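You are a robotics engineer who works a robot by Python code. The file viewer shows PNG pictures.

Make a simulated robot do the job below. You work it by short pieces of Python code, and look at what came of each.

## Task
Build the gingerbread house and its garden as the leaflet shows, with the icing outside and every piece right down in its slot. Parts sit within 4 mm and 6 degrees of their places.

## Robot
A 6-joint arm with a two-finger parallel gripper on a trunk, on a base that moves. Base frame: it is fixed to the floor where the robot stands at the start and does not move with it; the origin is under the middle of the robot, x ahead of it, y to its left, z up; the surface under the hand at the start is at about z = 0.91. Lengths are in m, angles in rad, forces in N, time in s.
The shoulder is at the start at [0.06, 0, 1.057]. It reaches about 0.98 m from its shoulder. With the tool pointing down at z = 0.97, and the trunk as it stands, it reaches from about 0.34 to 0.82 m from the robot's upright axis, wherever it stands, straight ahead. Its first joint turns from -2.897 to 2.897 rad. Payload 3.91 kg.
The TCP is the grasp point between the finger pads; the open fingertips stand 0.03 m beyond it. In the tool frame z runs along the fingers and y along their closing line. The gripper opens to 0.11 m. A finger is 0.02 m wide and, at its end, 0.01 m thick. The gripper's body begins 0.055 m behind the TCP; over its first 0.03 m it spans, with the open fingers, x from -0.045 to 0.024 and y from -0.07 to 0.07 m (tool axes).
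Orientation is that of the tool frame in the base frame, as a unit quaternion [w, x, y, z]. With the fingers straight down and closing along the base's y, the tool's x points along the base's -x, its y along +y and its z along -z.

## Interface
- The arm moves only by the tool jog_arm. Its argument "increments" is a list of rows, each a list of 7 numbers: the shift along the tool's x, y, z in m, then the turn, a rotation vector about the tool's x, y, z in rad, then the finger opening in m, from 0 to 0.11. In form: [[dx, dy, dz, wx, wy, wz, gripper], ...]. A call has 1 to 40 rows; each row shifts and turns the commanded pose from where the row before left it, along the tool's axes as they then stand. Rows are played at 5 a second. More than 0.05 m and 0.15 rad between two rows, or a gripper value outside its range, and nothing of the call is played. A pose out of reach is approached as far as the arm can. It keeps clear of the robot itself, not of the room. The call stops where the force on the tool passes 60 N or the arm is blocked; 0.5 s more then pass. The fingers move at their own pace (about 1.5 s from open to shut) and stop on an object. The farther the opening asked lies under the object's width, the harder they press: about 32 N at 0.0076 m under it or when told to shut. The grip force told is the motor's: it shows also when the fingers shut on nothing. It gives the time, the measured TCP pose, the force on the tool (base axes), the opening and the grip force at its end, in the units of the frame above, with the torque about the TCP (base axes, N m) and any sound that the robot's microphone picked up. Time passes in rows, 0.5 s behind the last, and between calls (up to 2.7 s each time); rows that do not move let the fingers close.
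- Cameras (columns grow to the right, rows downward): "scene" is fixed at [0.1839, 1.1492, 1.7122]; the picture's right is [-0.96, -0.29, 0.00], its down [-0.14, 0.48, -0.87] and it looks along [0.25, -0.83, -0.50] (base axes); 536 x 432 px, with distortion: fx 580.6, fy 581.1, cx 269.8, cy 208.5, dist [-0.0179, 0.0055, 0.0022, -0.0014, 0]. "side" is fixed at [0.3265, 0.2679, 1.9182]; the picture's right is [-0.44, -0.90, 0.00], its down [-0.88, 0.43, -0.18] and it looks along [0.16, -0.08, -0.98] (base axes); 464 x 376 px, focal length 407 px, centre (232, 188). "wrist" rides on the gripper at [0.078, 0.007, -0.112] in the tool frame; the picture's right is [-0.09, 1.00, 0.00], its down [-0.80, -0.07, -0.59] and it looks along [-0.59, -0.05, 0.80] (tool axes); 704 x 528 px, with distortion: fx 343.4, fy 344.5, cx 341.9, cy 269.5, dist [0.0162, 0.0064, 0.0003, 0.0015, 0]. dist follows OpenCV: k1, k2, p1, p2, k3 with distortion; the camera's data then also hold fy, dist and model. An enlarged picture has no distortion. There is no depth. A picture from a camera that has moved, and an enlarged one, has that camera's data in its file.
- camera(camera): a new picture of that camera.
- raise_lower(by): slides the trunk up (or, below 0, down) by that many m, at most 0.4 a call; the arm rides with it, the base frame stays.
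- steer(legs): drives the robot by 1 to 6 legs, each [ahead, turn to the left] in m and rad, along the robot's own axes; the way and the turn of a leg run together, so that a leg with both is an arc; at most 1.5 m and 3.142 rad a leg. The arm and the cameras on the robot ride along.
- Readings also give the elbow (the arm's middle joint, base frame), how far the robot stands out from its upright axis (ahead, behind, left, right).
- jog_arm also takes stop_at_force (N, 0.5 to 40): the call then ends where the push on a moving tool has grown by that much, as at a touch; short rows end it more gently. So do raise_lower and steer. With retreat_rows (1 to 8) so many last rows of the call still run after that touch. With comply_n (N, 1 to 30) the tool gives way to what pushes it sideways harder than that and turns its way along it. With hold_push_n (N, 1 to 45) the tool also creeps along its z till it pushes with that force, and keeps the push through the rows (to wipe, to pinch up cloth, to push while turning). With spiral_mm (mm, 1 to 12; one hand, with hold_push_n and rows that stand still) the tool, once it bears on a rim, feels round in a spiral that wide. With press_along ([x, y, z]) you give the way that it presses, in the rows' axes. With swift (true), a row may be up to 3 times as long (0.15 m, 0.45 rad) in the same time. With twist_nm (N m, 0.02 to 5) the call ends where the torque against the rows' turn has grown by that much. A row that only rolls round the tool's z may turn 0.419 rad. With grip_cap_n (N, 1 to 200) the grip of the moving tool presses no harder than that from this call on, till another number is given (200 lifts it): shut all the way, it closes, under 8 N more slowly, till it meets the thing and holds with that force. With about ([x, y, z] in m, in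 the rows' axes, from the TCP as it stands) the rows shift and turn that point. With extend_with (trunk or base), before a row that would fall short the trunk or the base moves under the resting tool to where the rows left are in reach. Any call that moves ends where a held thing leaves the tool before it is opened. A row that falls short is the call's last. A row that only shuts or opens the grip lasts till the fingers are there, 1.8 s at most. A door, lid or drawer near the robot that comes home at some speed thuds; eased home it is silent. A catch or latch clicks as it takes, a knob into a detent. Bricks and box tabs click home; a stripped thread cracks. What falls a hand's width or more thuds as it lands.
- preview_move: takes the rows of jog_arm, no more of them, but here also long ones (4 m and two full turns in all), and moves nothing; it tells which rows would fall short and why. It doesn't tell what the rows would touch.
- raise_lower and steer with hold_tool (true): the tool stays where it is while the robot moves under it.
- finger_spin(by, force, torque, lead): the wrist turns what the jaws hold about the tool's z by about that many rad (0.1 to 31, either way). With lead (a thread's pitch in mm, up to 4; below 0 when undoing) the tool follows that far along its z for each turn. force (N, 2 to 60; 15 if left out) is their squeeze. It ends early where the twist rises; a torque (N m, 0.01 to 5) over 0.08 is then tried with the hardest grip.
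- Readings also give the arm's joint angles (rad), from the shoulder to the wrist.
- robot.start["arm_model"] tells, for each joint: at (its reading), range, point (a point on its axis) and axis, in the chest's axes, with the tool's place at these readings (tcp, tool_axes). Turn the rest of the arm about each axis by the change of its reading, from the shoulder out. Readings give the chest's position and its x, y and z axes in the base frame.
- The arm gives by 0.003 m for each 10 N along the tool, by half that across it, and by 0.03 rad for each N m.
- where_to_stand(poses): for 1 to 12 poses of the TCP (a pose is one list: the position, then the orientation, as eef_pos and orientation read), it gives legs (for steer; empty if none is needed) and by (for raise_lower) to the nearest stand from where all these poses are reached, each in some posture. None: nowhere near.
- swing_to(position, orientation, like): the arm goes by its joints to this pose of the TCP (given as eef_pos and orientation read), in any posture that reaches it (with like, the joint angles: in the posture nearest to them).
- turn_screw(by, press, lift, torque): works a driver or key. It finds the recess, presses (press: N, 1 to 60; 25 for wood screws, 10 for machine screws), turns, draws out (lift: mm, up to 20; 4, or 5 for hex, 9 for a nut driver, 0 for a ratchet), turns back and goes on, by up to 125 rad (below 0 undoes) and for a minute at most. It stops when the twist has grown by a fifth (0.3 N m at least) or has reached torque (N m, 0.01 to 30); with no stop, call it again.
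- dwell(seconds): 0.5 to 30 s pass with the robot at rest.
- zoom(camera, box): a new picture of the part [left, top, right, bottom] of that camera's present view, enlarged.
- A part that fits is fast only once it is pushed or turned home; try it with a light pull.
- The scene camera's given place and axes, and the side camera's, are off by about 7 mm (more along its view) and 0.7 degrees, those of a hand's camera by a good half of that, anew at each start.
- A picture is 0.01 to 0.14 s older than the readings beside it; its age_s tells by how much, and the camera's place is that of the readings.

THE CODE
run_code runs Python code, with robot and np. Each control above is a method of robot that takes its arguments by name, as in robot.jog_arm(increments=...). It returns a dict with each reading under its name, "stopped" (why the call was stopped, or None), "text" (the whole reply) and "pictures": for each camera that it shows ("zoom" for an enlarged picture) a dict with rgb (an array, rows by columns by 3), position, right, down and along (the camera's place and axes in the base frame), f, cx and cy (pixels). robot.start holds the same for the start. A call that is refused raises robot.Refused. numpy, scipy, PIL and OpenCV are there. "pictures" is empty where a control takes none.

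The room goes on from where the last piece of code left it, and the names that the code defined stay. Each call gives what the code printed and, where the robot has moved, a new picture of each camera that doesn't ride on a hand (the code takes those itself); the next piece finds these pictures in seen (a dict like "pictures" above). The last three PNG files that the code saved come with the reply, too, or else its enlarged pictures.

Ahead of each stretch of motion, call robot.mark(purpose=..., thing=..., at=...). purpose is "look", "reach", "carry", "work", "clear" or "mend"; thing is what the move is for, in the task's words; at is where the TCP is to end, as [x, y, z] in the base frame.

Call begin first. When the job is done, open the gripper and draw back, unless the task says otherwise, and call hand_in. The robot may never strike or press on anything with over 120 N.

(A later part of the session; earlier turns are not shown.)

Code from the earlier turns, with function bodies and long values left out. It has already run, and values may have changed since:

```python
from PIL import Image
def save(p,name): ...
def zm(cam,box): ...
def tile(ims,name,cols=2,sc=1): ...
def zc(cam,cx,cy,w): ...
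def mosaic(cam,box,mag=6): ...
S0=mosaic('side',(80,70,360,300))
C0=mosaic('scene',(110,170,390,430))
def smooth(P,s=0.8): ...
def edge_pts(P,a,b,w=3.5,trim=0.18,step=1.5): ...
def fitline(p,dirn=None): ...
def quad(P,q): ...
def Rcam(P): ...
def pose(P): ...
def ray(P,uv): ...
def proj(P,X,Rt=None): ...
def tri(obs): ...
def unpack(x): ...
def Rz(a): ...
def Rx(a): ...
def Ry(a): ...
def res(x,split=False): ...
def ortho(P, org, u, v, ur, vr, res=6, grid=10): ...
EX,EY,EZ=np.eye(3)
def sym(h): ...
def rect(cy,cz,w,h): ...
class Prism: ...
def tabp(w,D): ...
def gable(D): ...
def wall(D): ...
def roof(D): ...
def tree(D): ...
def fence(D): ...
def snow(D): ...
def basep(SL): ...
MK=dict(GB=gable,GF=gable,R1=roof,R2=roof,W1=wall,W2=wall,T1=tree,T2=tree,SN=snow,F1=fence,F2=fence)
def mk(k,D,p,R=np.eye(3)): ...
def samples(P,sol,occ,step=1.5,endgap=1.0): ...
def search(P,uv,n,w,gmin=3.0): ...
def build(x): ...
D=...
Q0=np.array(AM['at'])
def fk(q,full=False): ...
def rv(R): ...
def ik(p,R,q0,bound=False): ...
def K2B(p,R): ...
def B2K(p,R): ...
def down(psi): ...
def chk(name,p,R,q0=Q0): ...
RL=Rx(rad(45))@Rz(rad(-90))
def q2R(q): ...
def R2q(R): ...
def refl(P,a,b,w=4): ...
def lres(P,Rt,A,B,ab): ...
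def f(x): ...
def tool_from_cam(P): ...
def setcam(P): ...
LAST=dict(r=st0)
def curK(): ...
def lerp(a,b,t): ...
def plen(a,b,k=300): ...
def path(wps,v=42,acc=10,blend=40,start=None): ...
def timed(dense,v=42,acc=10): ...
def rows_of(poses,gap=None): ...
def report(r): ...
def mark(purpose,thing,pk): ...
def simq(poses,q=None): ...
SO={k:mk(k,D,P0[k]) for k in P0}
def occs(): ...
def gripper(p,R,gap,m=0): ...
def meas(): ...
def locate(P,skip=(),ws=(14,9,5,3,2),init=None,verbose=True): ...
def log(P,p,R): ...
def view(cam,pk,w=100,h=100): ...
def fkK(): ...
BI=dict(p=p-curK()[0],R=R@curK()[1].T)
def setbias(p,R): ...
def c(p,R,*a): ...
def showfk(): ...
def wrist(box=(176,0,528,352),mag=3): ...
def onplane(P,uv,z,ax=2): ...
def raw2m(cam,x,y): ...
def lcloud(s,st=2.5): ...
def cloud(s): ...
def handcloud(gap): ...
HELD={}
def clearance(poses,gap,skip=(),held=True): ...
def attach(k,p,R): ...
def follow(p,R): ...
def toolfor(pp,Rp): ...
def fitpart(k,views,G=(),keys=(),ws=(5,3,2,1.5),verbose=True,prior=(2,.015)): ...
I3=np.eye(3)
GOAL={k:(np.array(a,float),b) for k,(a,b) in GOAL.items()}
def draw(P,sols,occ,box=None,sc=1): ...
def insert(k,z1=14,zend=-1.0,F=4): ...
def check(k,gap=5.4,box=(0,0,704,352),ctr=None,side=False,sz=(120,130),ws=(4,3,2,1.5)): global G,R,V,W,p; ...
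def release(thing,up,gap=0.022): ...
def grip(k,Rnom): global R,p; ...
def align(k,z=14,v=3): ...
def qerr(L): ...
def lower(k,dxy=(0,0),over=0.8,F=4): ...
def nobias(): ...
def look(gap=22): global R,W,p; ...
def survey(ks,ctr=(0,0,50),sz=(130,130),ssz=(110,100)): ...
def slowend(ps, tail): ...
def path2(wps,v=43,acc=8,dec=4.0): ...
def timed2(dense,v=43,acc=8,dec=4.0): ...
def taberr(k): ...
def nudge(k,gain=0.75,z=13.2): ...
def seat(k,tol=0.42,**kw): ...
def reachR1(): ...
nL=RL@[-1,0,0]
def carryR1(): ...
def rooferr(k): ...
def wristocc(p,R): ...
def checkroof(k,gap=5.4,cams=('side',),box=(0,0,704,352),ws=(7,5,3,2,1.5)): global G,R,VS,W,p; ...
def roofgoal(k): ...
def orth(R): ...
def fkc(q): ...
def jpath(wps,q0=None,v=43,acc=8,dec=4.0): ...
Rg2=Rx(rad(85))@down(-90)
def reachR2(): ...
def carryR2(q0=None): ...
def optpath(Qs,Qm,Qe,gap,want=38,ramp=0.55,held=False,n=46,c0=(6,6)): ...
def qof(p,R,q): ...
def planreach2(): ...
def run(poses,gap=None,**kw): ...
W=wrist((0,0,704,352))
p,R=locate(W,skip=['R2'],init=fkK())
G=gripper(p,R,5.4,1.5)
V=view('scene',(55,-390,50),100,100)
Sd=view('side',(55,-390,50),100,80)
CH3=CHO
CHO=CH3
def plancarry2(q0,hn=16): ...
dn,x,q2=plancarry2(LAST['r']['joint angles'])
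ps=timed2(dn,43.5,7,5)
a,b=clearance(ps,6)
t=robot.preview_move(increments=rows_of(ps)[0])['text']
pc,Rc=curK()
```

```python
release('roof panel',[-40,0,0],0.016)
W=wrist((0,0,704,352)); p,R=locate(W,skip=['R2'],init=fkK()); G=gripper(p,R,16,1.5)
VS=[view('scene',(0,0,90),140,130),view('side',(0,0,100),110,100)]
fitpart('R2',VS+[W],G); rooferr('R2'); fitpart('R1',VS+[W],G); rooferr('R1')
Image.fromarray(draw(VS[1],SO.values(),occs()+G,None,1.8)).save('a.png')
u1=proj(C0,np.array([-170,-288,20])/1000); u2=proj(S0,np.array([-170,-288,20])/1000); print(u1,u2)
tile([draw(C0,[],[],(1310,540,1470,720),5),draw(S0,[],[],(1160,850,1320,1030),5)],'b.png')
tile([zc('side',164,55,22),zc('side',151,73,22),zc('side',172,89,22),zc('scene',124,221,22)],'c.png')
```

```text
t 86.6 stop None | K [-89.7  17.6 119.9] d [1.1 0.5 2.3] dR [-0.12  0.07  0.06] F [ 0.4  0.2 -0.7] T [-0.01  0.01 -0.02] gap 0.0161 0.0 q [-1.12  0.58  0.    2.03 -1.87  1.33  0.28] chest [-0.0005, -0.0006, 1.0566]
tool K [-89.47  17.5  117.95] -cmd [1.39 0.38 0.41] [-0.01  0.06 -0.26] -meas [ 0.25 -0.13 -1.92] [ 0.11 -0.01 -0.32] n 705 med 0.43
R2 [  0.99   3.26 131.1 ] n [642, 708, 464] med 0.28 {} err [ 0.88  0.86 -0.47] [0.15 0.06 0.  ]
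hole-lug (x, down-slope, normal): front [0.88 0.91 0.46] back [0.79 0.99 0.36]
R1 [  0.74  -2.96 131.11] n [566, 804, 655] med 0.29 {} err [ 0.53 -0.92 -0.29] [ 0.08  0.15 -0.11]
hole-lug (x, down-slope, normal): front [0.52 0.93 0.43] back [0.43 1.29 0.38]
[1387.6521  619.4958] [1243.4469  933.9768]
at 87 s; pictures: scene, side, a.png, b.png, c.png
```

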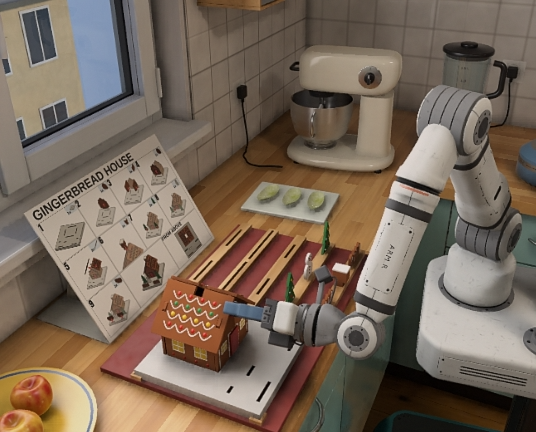

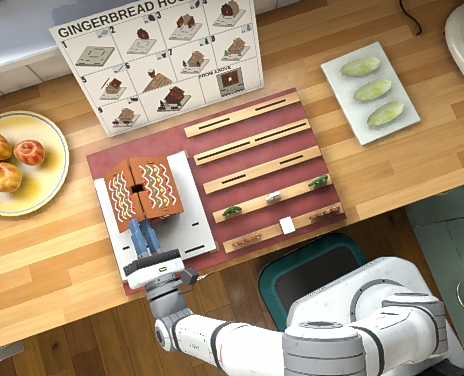

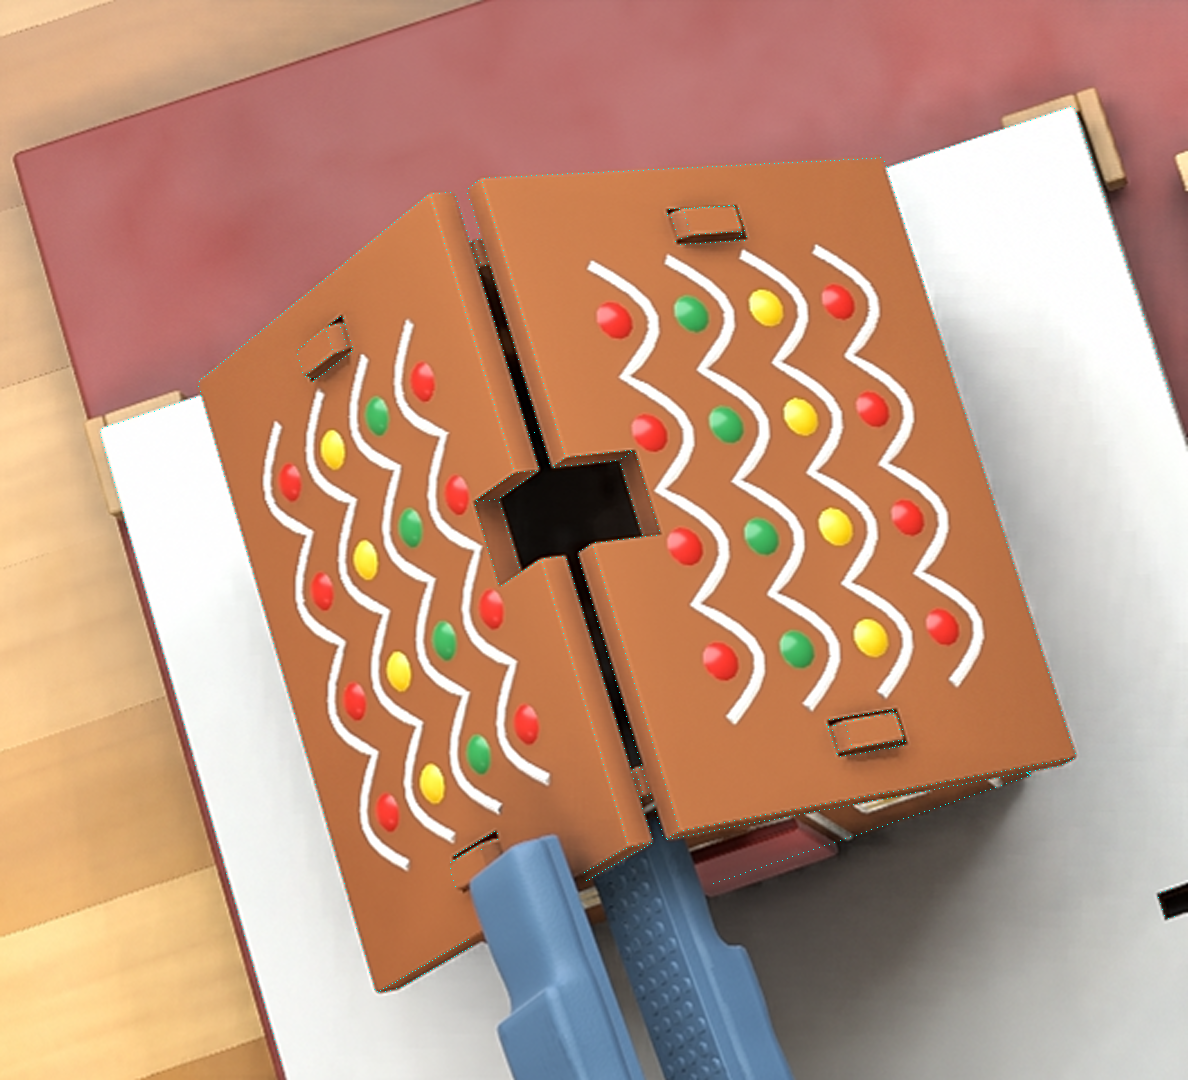

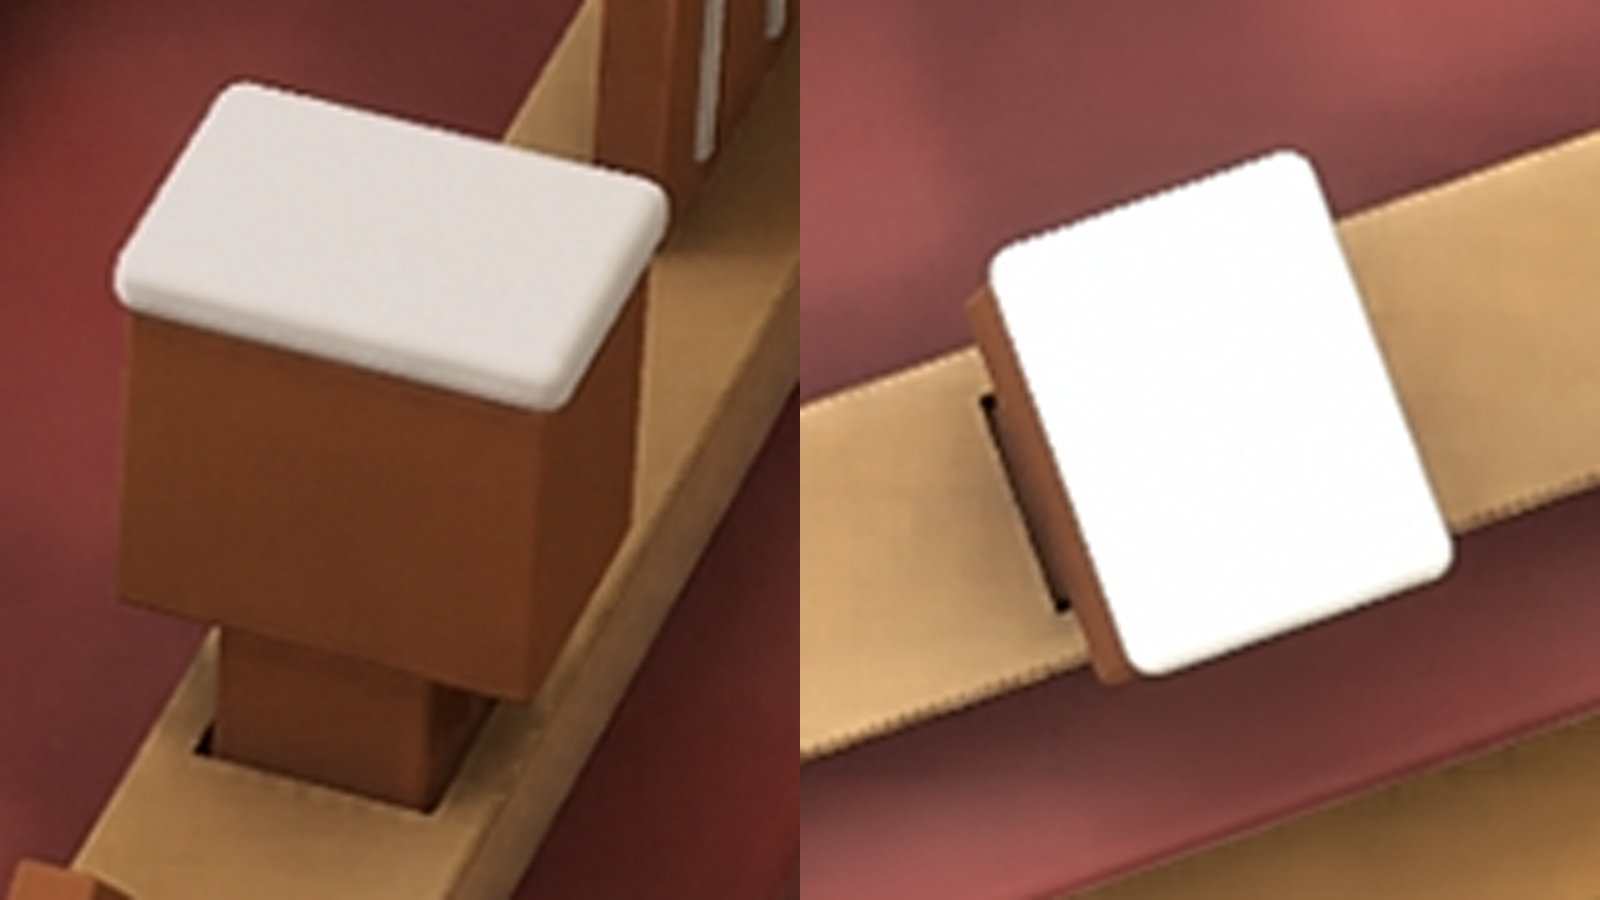

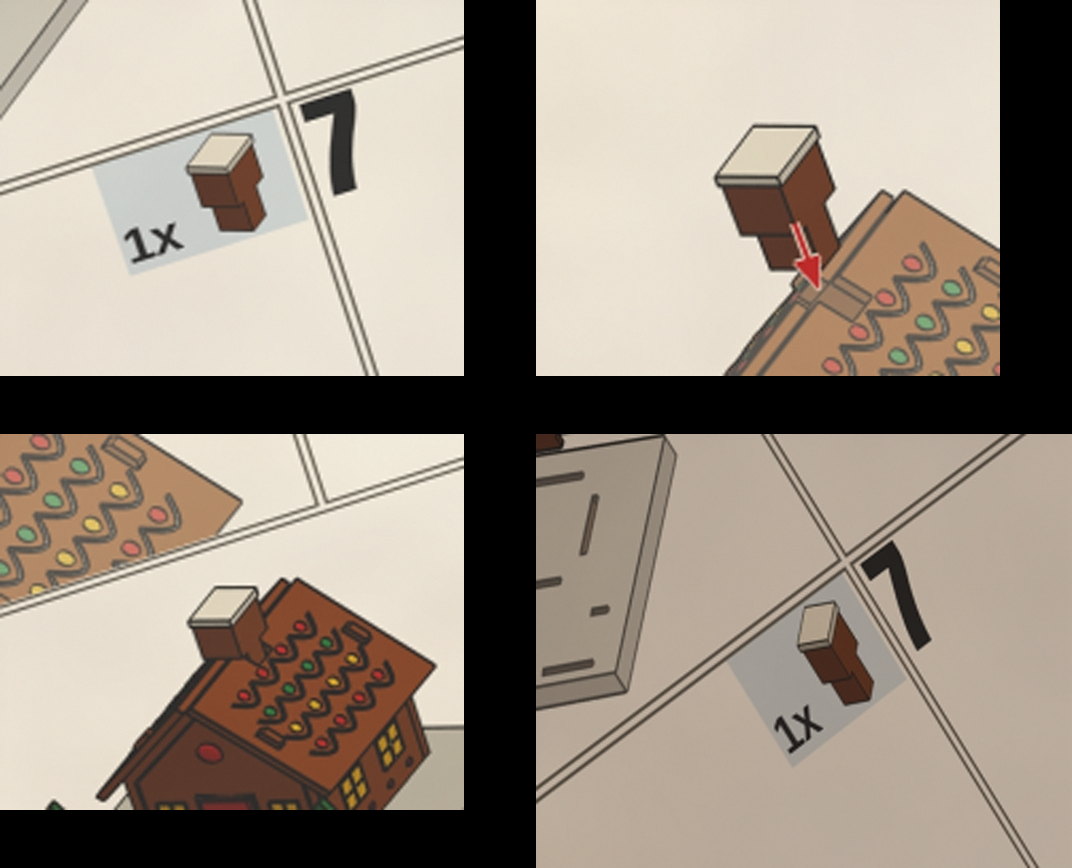

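```python
class Comp(Prism):
    def __init__(s,parts):
        s.parts=parts; s.R=np.eye(3); s.p=np.zeros(3)
    def ledges(s): return np.concatenate([q.edges() for q in s.parts])
    def blocks(s,X,C):
        a=(X-s.p)@s.R; c_=(C-s.p)@s.R; return np.any([q.blocks(a,c_) for q in s.parts],0)
_lc=lcloud
def lcloud(s,st=2.5):
    if isinstance(s,Comp): return np.concatenate([_lc(q)@q.R.T+q.p for q in s.parts])
    return _lc(s,st)
D.update(cw=15.7,ch=23,cs=8,cl=25,ct=22,kx=33.6,ky=25.4,kt=2.2)
def chim(D): return Comp([Prism(sym([(D['cs']-1.5,-D['cl']),(D['cs'],-D['cl']+3),(D['cs'],0),(D['cw'],0),(D['cw'],D['ch'])]),D['ct'],R=Rz(np.pi/2)),Prism(rect(0,D['ch']+D['kt']/2,D['ky'],D['kt']),D['kx'])])
MK['CH']=chim; CHO=CHO[1:]
print(tri([(C0,(1310+118/5,540+598/5)),(S0,(1160+(968-800)/5,850+300/5))]),tri([(C0,(1310+527/5,540+700/5)),(S0,(1160+(1105-800)/5,850+686/5))]),tri([(C0,(1310+392/5,540+240/5)),(S0,(1160+(1221-800)/5,850+412/5))]))
```

```text
(array([-0.1544, -0.2749,  0.0064]), np.float64(0.00020147527139845363)) (array([-0.1859, -0.2744,  0.0071]), np.float64(0.00023228546380823462)) (array([-0.1701, -0.2862,  0.035 ]), np.float64(3.6858196474081963e-05))
at 87 s; pictures: none, as the robot has not moved
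```

```python
D.update(ch=25.5,cl=23.5,ct=23); SO['CH']=mk('CH',D,(-170.1,-286.1,6.8))
fitpart('CH',[C0,S0],keys=('cw','ch','cs','ct','kx','ky'),ws=(3,2,1.5),prior=(.3,.0005))
tile([draw(C0,[SO['CH']],occs(),(1310,540,1470,720),5),draw(S0,[SO['CH']],occs(),(1160,850,1320,1030),5)],'b.png')
nobias(); tch=SO['CH'].p+[0.3,0,8+30]
def planch():
    pc,Rc=curK(); q=qof(pc,Rc,LAST['r']['joint angles']); qe=qof(*c(tch,down(90)),Q0)
    Qs=[q,qof(pc-16*EX,Rc,q),qof(pc-50*EX,Rc,q)]; Qe=[qof(*c(tch+[0,0,85],down(90)),qe),qof(*c(tch+[0,0,30],down(90)),qe),qe]
    return optpath(Qs,[(Qs[-1]+Qe[0])/2],Qe,52,want=35)+(qe,)
dn,x,q=planch(); ps=timed2(dn,44,7,5); print(q); simq(ps); a,_=clearance(ps[:4],16); a,_=clearance(ps[4:],52)
print(np.array([np.r_[a,b[:,2]] for a,b in ps[::2]]).round(2)); print(robot.preview_move(increments=rows_of(ps)[0])['text'])
```

```text
CH [-169.93 -285.94    6.63] n [267, 238] med 0.23 {'cw': np.float64(15.8), 'ch': np.float64(27.09), 'cs': np.float64(8.42), 'ct': np.float64(23.67), 'kx': np.float64(34.01), 'ky': np.float64(26.1)} [-0.3957  0.0417  0.      2.4263 -0.      0.6736 -1.0468]
rows 20 min margin 0.14 max dq 0.17
hand [4, 8, 21, 28]
hand [30, 35, 44, 56, 65, 57, 54, 44, 48, 51, 40, 17, 8, 8, 8, 8]
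[[ -94.24   17.17  117.53    1.      0.06   -0.06]
 [-118.92    9.58  119.      0.99    0.04   -0.1 ]
 [-133.22  -21.43  122.63    0.97   -0.04   -0.25]
 [-147.04  -63.11  124.52    0.87   -0.11   -0.48]
 [-160.62 -106.65  126.01    0.71   -0.14   -0.69]
 [-165.29 -158.69  127.5     0.51   -0.15   -0.85]
 [-164.16 -219.36  123.91    0.28   -0.14   -0.95]
 [-167.5  -271.85  107.2     0.06   -0.05   -1.  ]
 [-169.07 -285.07   62.02    0.     -0.     -1.  ]
 [-169.68 -285.61   45.26    0.     -0.     -1.  ]]
every row is in reach
at 87 s; pictures: scene, side, b.png
```

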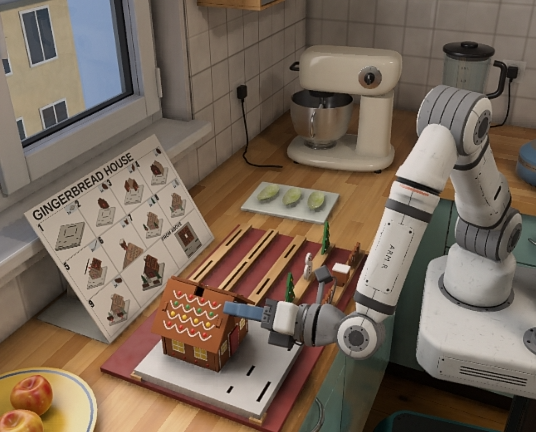

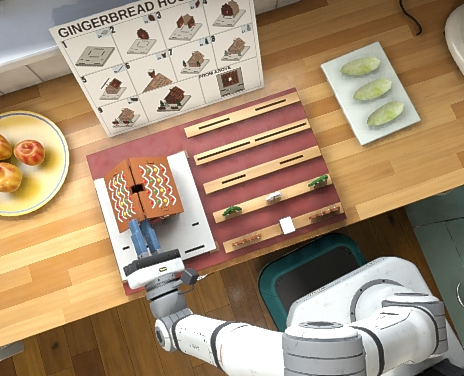

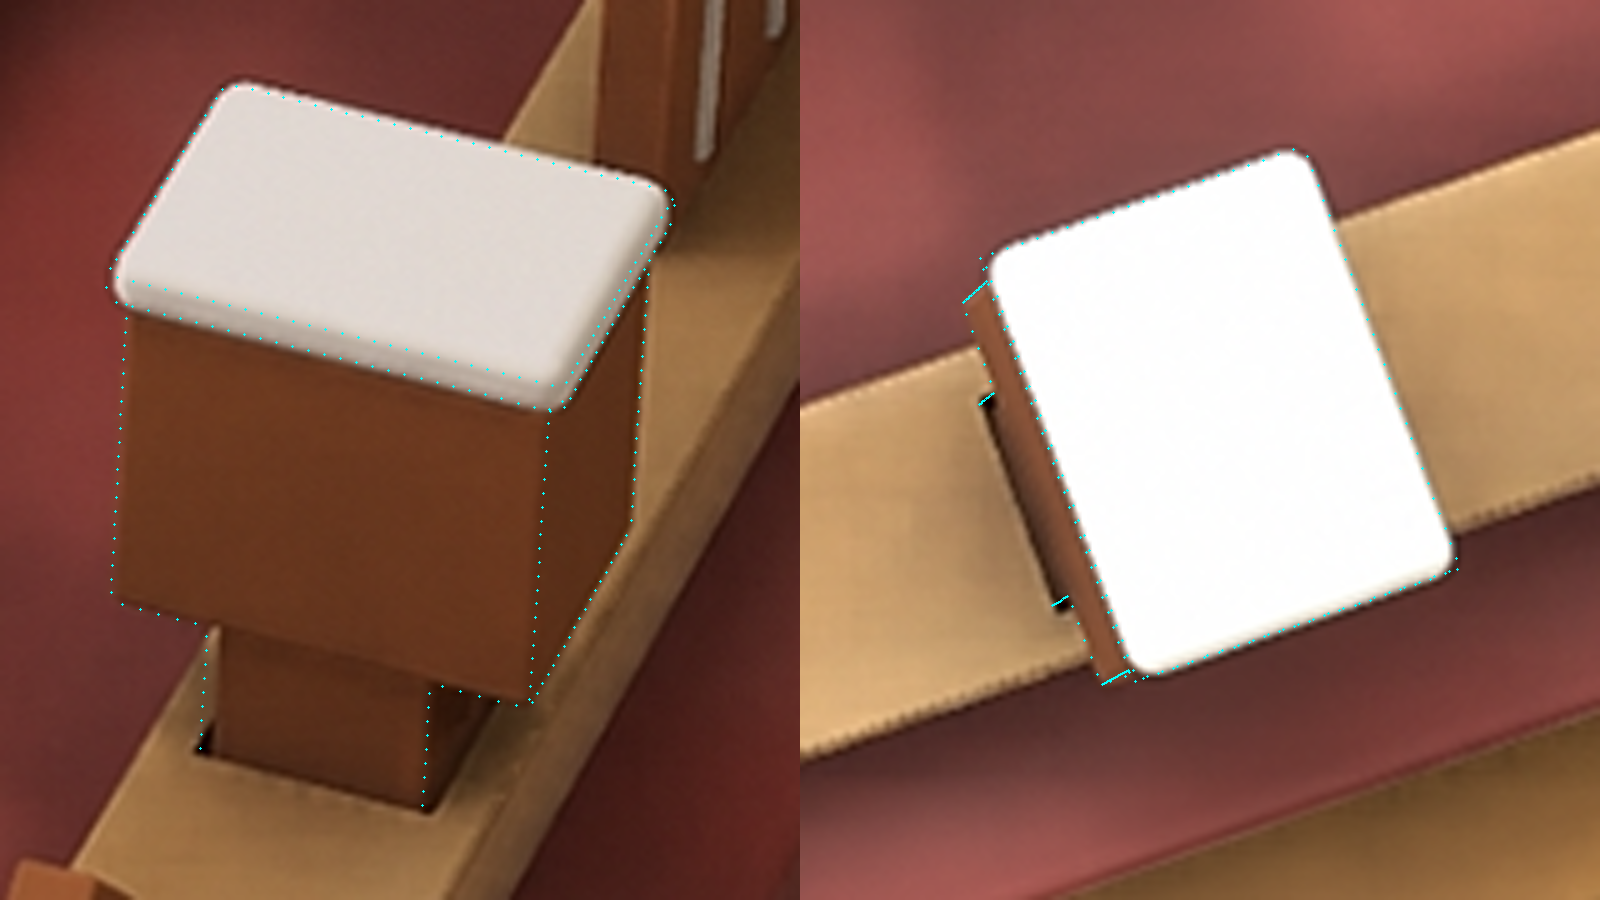

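```python
mark('reach','chimney',tch); r=run(ps,[0.016]*3+[0.054]*(len(ps)-3)); showfk()
D.update(ch=26,ct=22,cs=8,cw=15.8); SO['CH']=mk('CH',D,(-170.0,-286.0,7.2))
W=wrist((0,0,704,352)); p,R=locate(W,skip=['CH'],init=fkK()); log(W,p,R); setbias(p,R); G=gripper(p,R,54,1.5)
fitpart('CH',[C0,S0,W],keys=('cw','ch','cs','ct'),ws=(2,1.5),prior=(.3,.0005))
V=view('scene',p,100,110); G=gripper(p,R,54)
Image.fromarray(draw(W,SO.values(),occs()+G,(0,0,1500,1056))).save('a.png'); Image.fromarray(draw(V,G+[SO['CH']],G+occs(),None,2.1)).save('b.png')
```

```text
t 90.9 stop None | K [-170.4 -283.4   44.9] d [-0.6  2.3  0.8] dR [ 0.17 -0.15 -0.03] F [ 0.1 -0.2 -0.6] T [ 0.02 -0.01 -0.02] gap 0.0542 0.1 q [-0.4   0.04  0.    2.43  0.    0.68 -1.04] chest [-0.0005, -0.0006, 1.0566]
  fk [-169.95 -284.7    43.72] -cmd [-0.22  0.94 -0.32] [ 0.11 -0.05 -0.18]
tool K [-169.97 -284.76   44.27] -cmd [-0.24  0.88  0.24] [-0.14 -0.14 -0.17] -meas [ 0.41 -1.39 -0.6 ] [-0.31  0.01 -0.14] n 120 med 0.38
CH [-170.06 -286.27    6.98] n [251, 225, 211] med 0.26 {'cw': np.float64(15.89), 'ch': np.float64(26.8), 'cs': np.float64(8.0), 'ct': np.float64(22.4)}
at 91 s; pictures: scene, side, a.png, b.png
```

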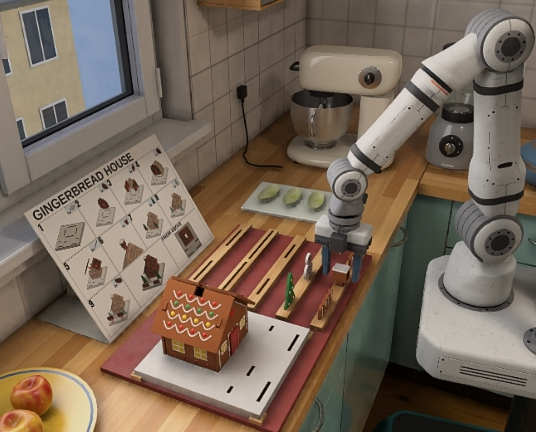

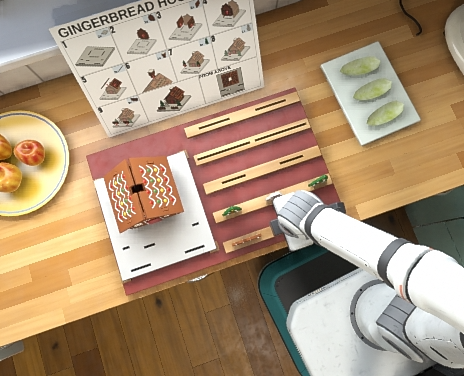

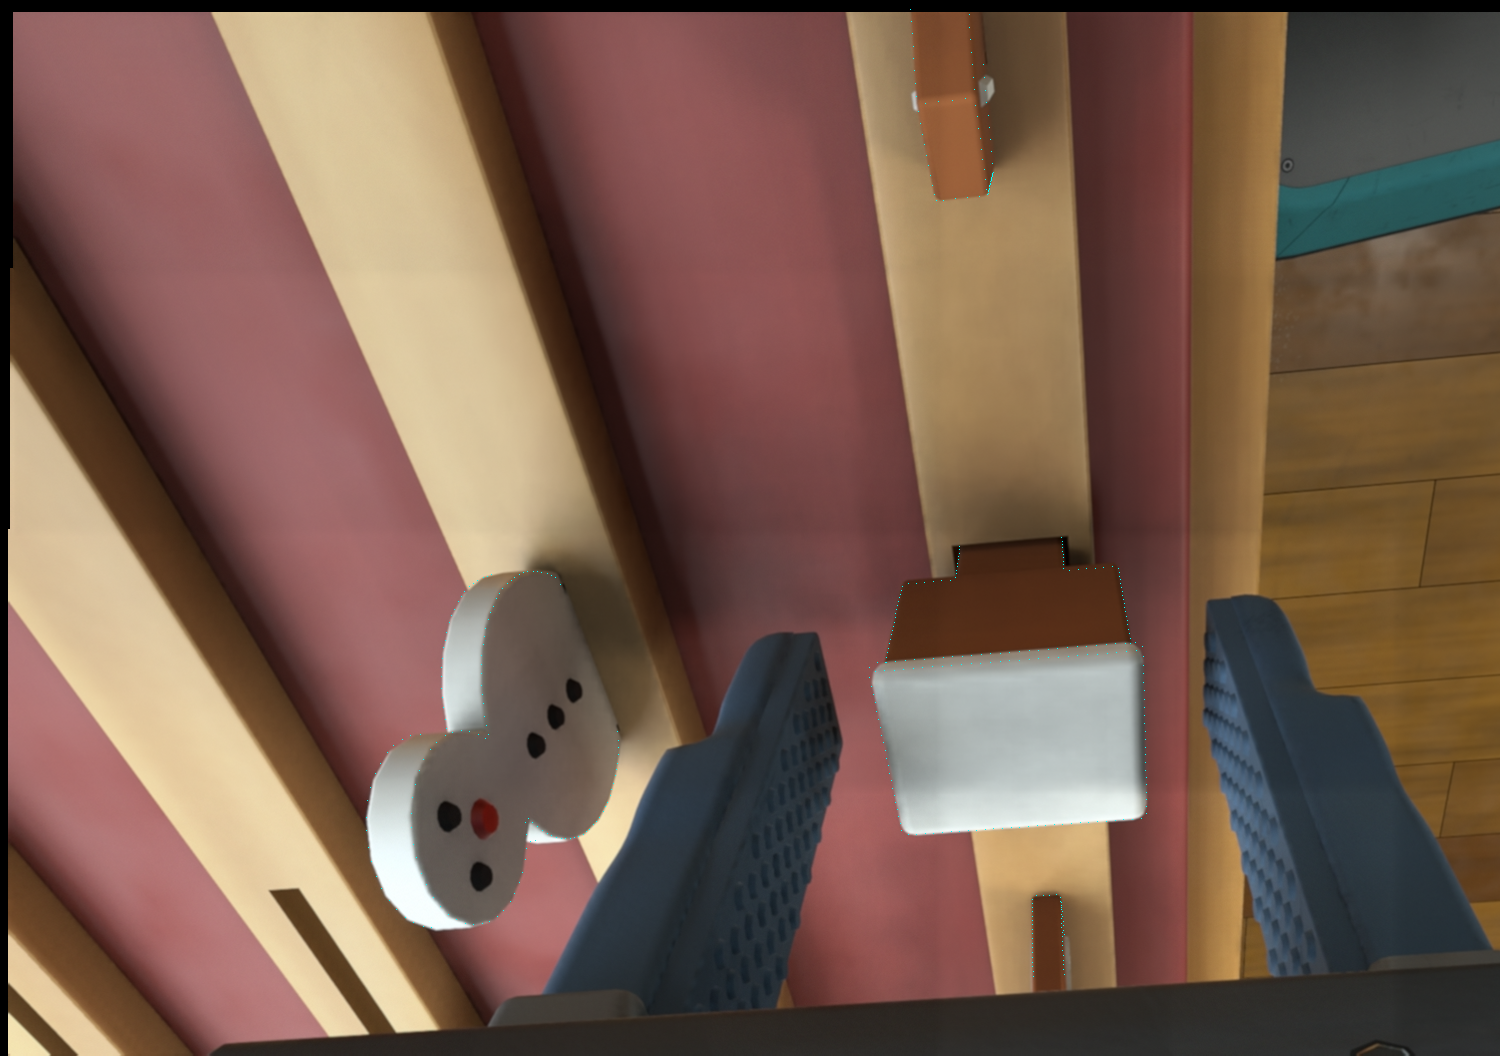

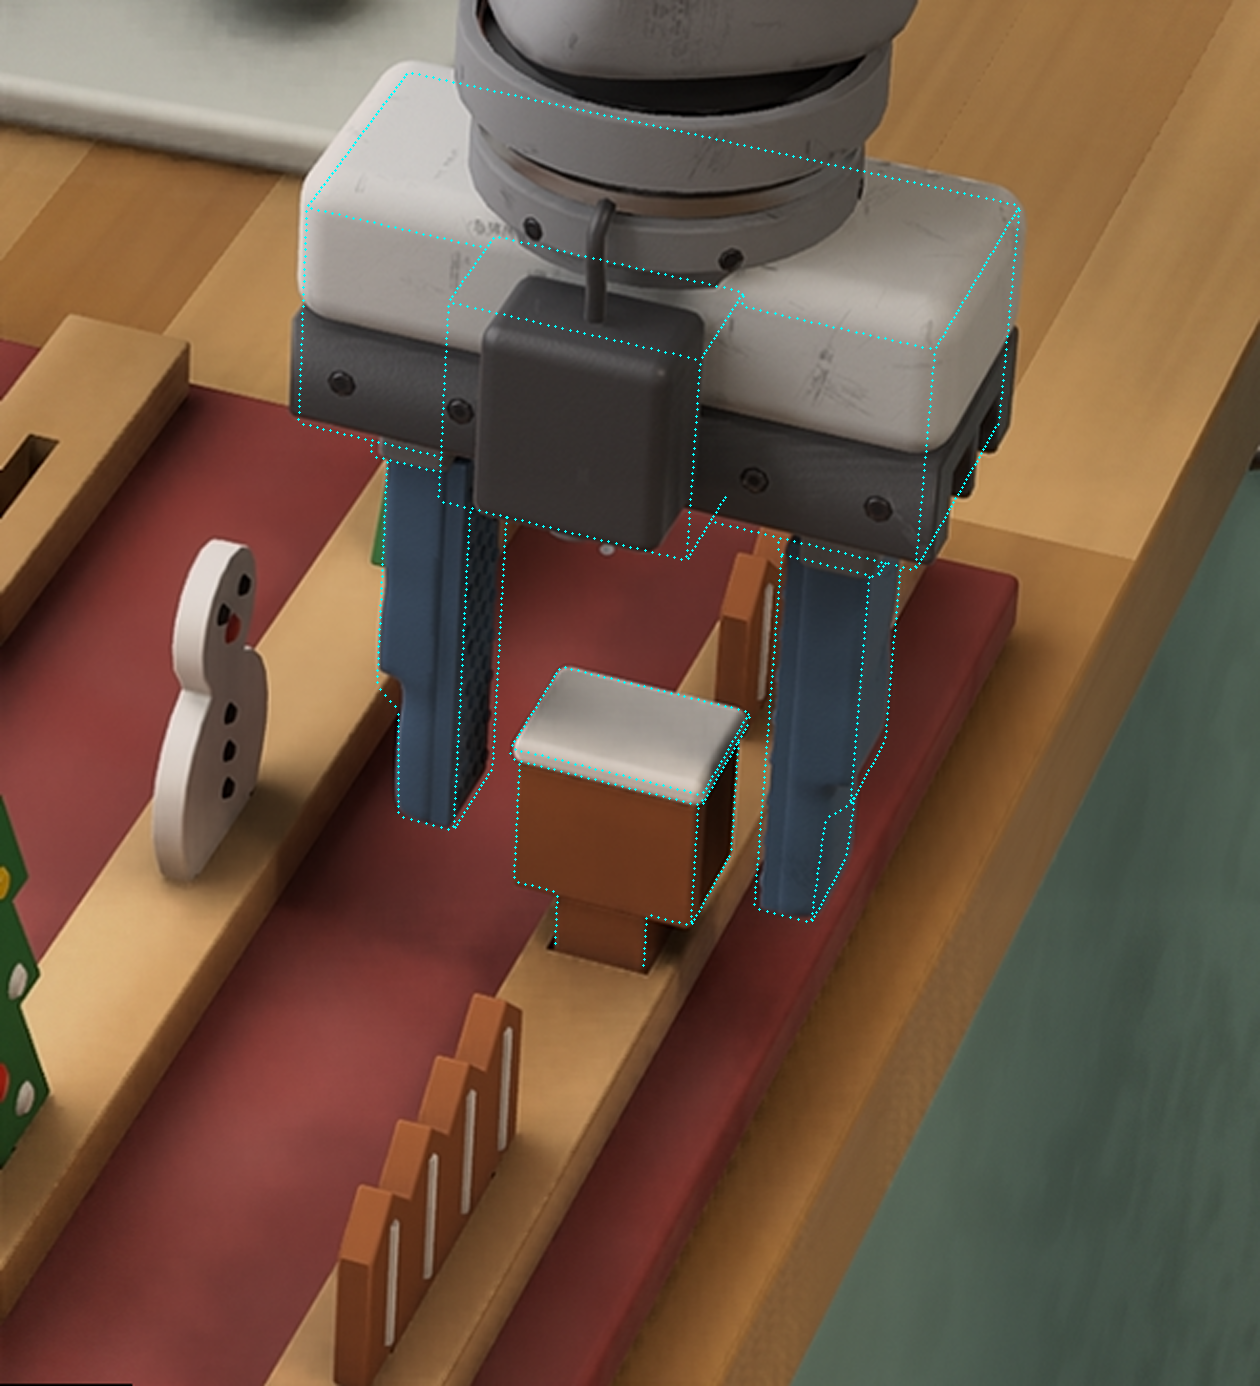

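```python
_=survey(['R1','R2'],ctr=(0,0,90),sz=(140,130))
gch=(SO['R1'].p+SO['R2'].p)/2+[0,0,1.9]; GOAL['CH']=(gch,I3); print(gch)
r=run([curK()],0.028); attach('CH',p,R); HELD['p'][1]=0.28; HELD['R']=down(90).T; print(HELD['p'])
assert r['grip_force']>8 and 0.029<r['finger_gap']<0.035
nobias(); pc,Rc=curK(); th_=c(*toolfor(gch+[0,0,27.5],I3))
ps=path2([(pc+[0,0,125],Rc,75),(th_[0]+[-12,-22,52],th_[1],45),th_],dec=5)
ps=path2([(pc+[0,0,125],Rc,75),(th_[0]+[0,0,56],th_[1],40),th_],dec=5)
assert simq(ps)>0.1; a,b=clearance(ps,32); assert min(b[3:-4])>20
mark('carry','chimney',toolfor(gch,I3)[0]); r=run(ps); showfk(); _=check('CH',gap=32,sz=(100,100),ws=(6,4,2,1.5))
```

```text
R1 [  0.64  -3.03 131.1 ] n [565, 791] med 0.27 {} err [ 0.43 -0.99 -0.3 ] [ 0.09  0.04 -0.01]
R2 [  0.89   3.5  131.36] n [666, 789] med 0.18 {} err [ 0.77  1.1  -0.2 ] [-0.04 -0.02  0.02]
[  0.7655   0.2329 133.1302]
t 92.2 stop None | K [-170.5 -283.3   45. ] d [-0.8  2.4  0.9] dR [ 0.17 -0.15 -0.03] F [-0.3  0.2 -0.1] T [-0.02  0.01 -0.02] gap 0.0329 18.4 q [-0.4   0.04  0.    2.42  0.    0.68 -1.04] chest [-0.0005, -0.0006, 1.0566]
[ 1.4192  0.28   37.2926]
rows 18 min margin 0.14 max dq 0.19
hand [23, 34, 45, 50, 68, 92, 92, 94, 99, 99, 98, 84, 83, 70, 52, 40, 35, 34]
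part [0, 4, 22, 49, 65, 74, 73, 64, 73, 91, 74, 60, 52, 40, 21, 10, 5, 4]
t 96.0 stop None | K [  0.8   2.7 198.4] d [-0.1  0.7  1.1] dR [ 0.17 -0.15 -0.03] F [-0.7  0.4  0.5] T [-0.01  0.02 -0.01] gap 0.0329 18.3 q [-0.66  0.6   0.    1.13  0.    1.41 -0.78] chest [-0.0004, -0.0006, 1.0566]
  fk [  0.87   1.96 197.62] -cmd [-0.07  0.01  0.29] [ 0.11 -0.11 -0.08]
tool K [  0.59   1.77 197.75] -cmd [-0.35 -0.18  0.43] [ 0.08 -0.09 -0.15] -meas [-0.24 -0.92 -0.62] [-0.1   0.06 -0.12] n 1019 med 0.45
CH [  0.46   1.11 159.93] n [158, 194] med 0.32 {} err [-0.31  0.87 26.8 ] [ 0.27  0.17 -0.05]
  in hand [ 0.71  0.19 37.82]
at 96 s; pictures: scene, side, s2.png, a.png, b.png
```

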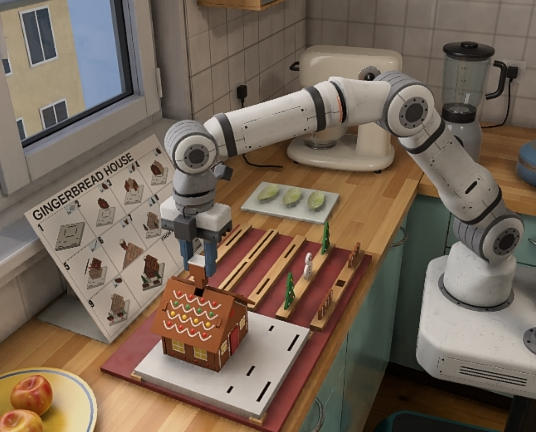

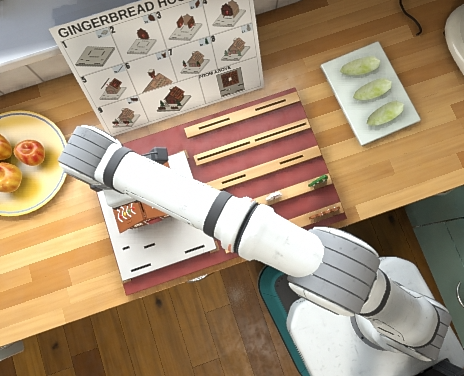

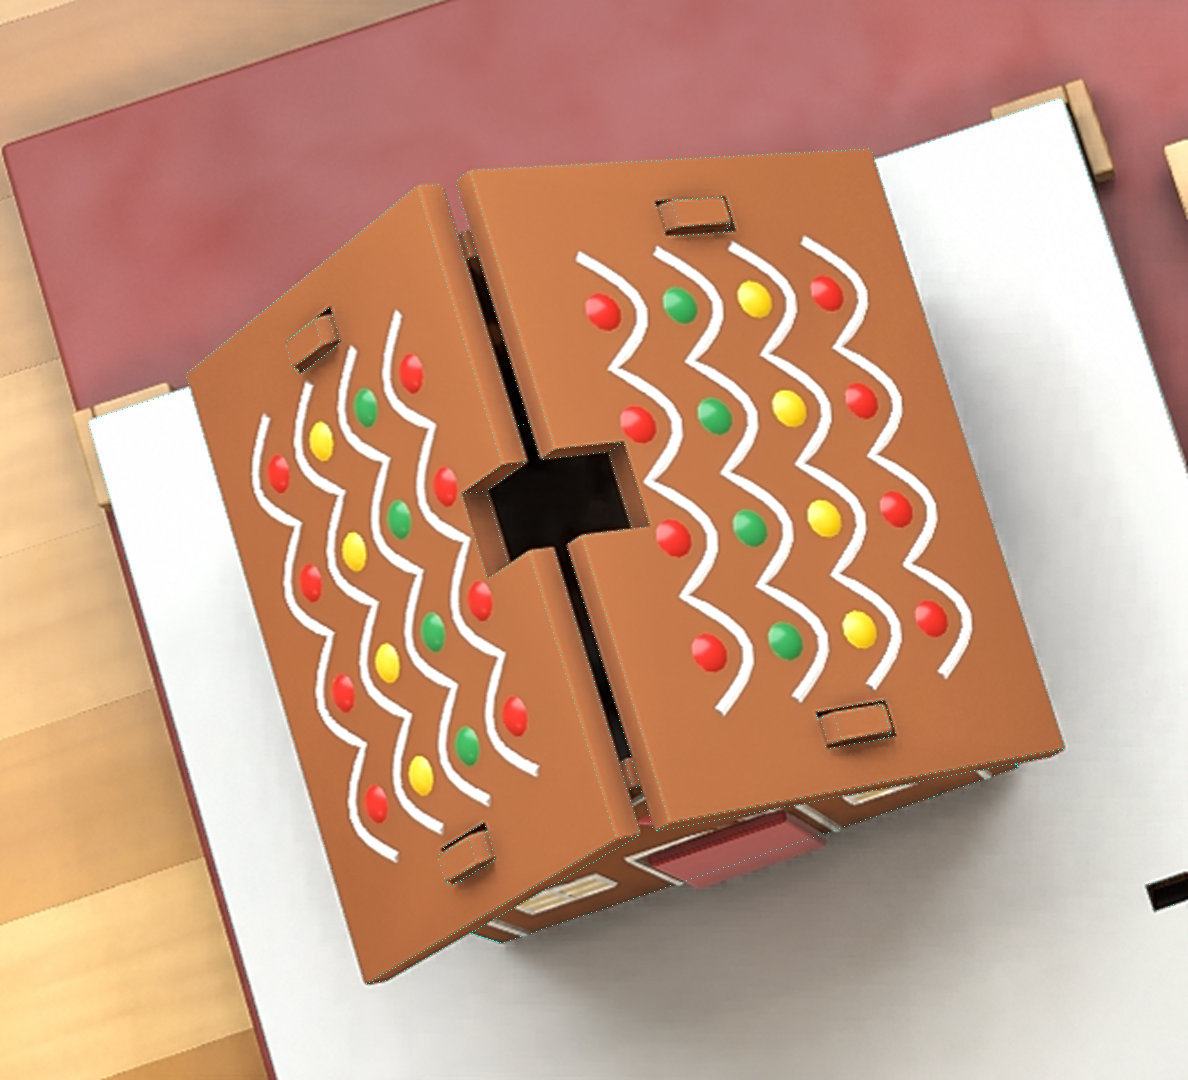

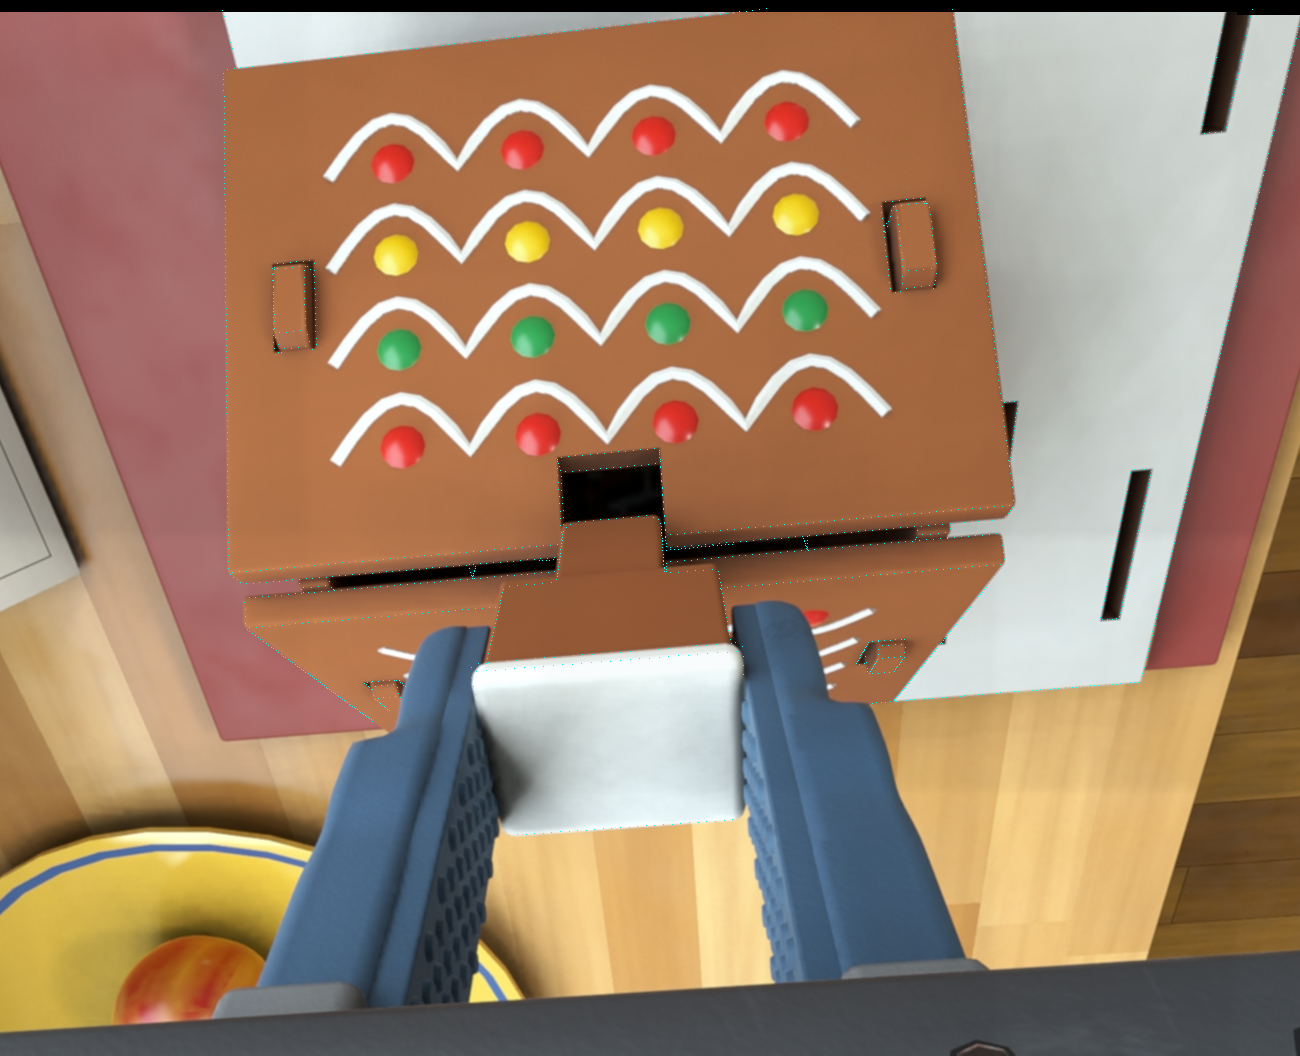

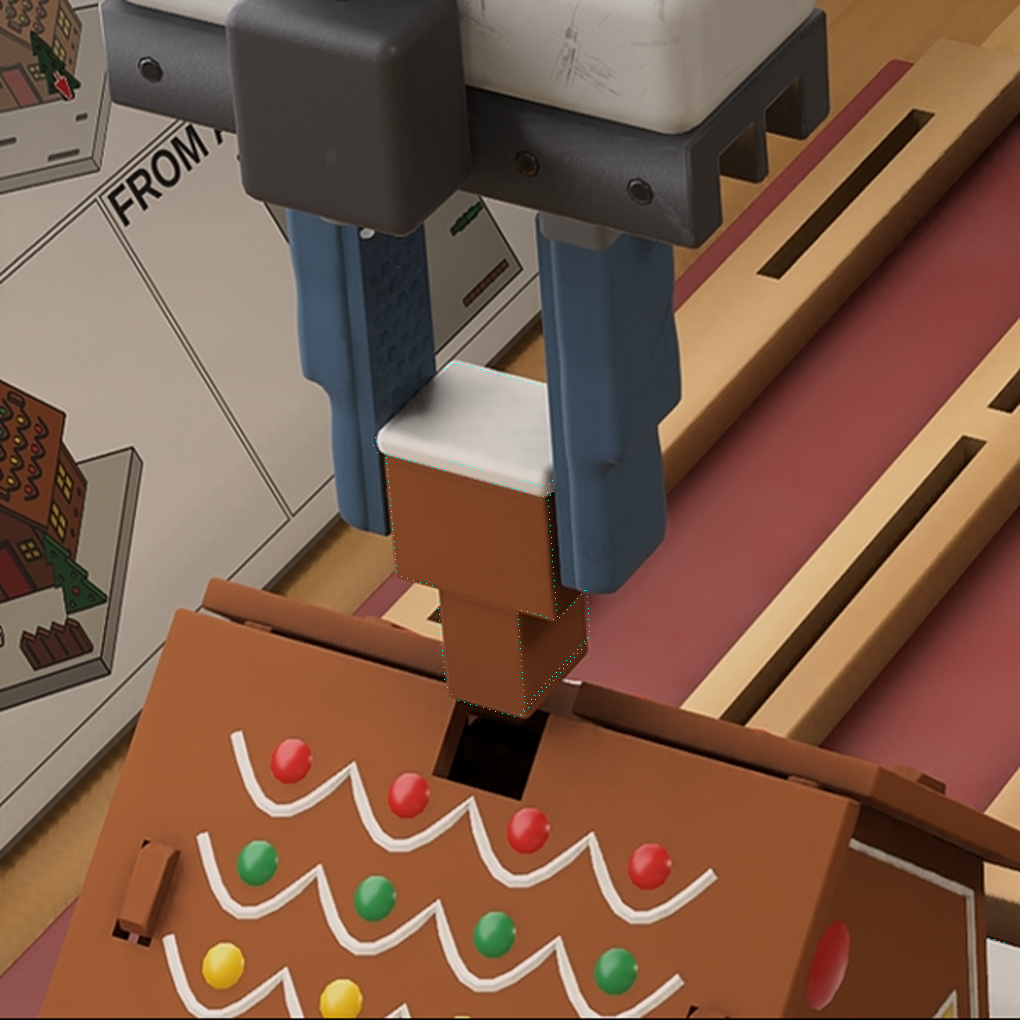

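```python
r=lower('CH',dxy=(0.3,-0.75),over=0.0,F=3); _=check('CH',gap=32,sz=(100,100),ws=(6,4,2,1.5))
```

```text
t 99.0 stop None | K [ -1.1   0.2 173.8] d [-2.3 -1.   3.3] dR [ 0.17 -0.15 -0.03] F [-0.3  0.6  0. ] T [-0.    0.01  0.01] gap 0.0329 19.2 q [-0.66  0.6   0.    1.2   0.    1.34 -0.78] chest [-0.0004, -0.0006, 1.0566]
  fk [  0.66   0.85 171.52] -cmd [-0.59 -0.35  1.  ] [ 0.07 -0.07 -0.03]
tool K [  0.82   0.33 171.72] -cmd [-0.42 -0.87  1.2 ] [ 0.07 -0.15 -0.19] -meas [ 1.89  0.11 -2.05] [-0.1  -0.   -0.16] n 835 med 0.40
CH [  0.75  -0.08 133.92] n [118, 180] med 0.19 {} err [-0.02 -0.31  0.79] [ 0.74 -0.08  0.03]
  in hand [ 0.46  0.17 37.8 ]
at 99 s; pictures: scene, side, a.png, b.png
```

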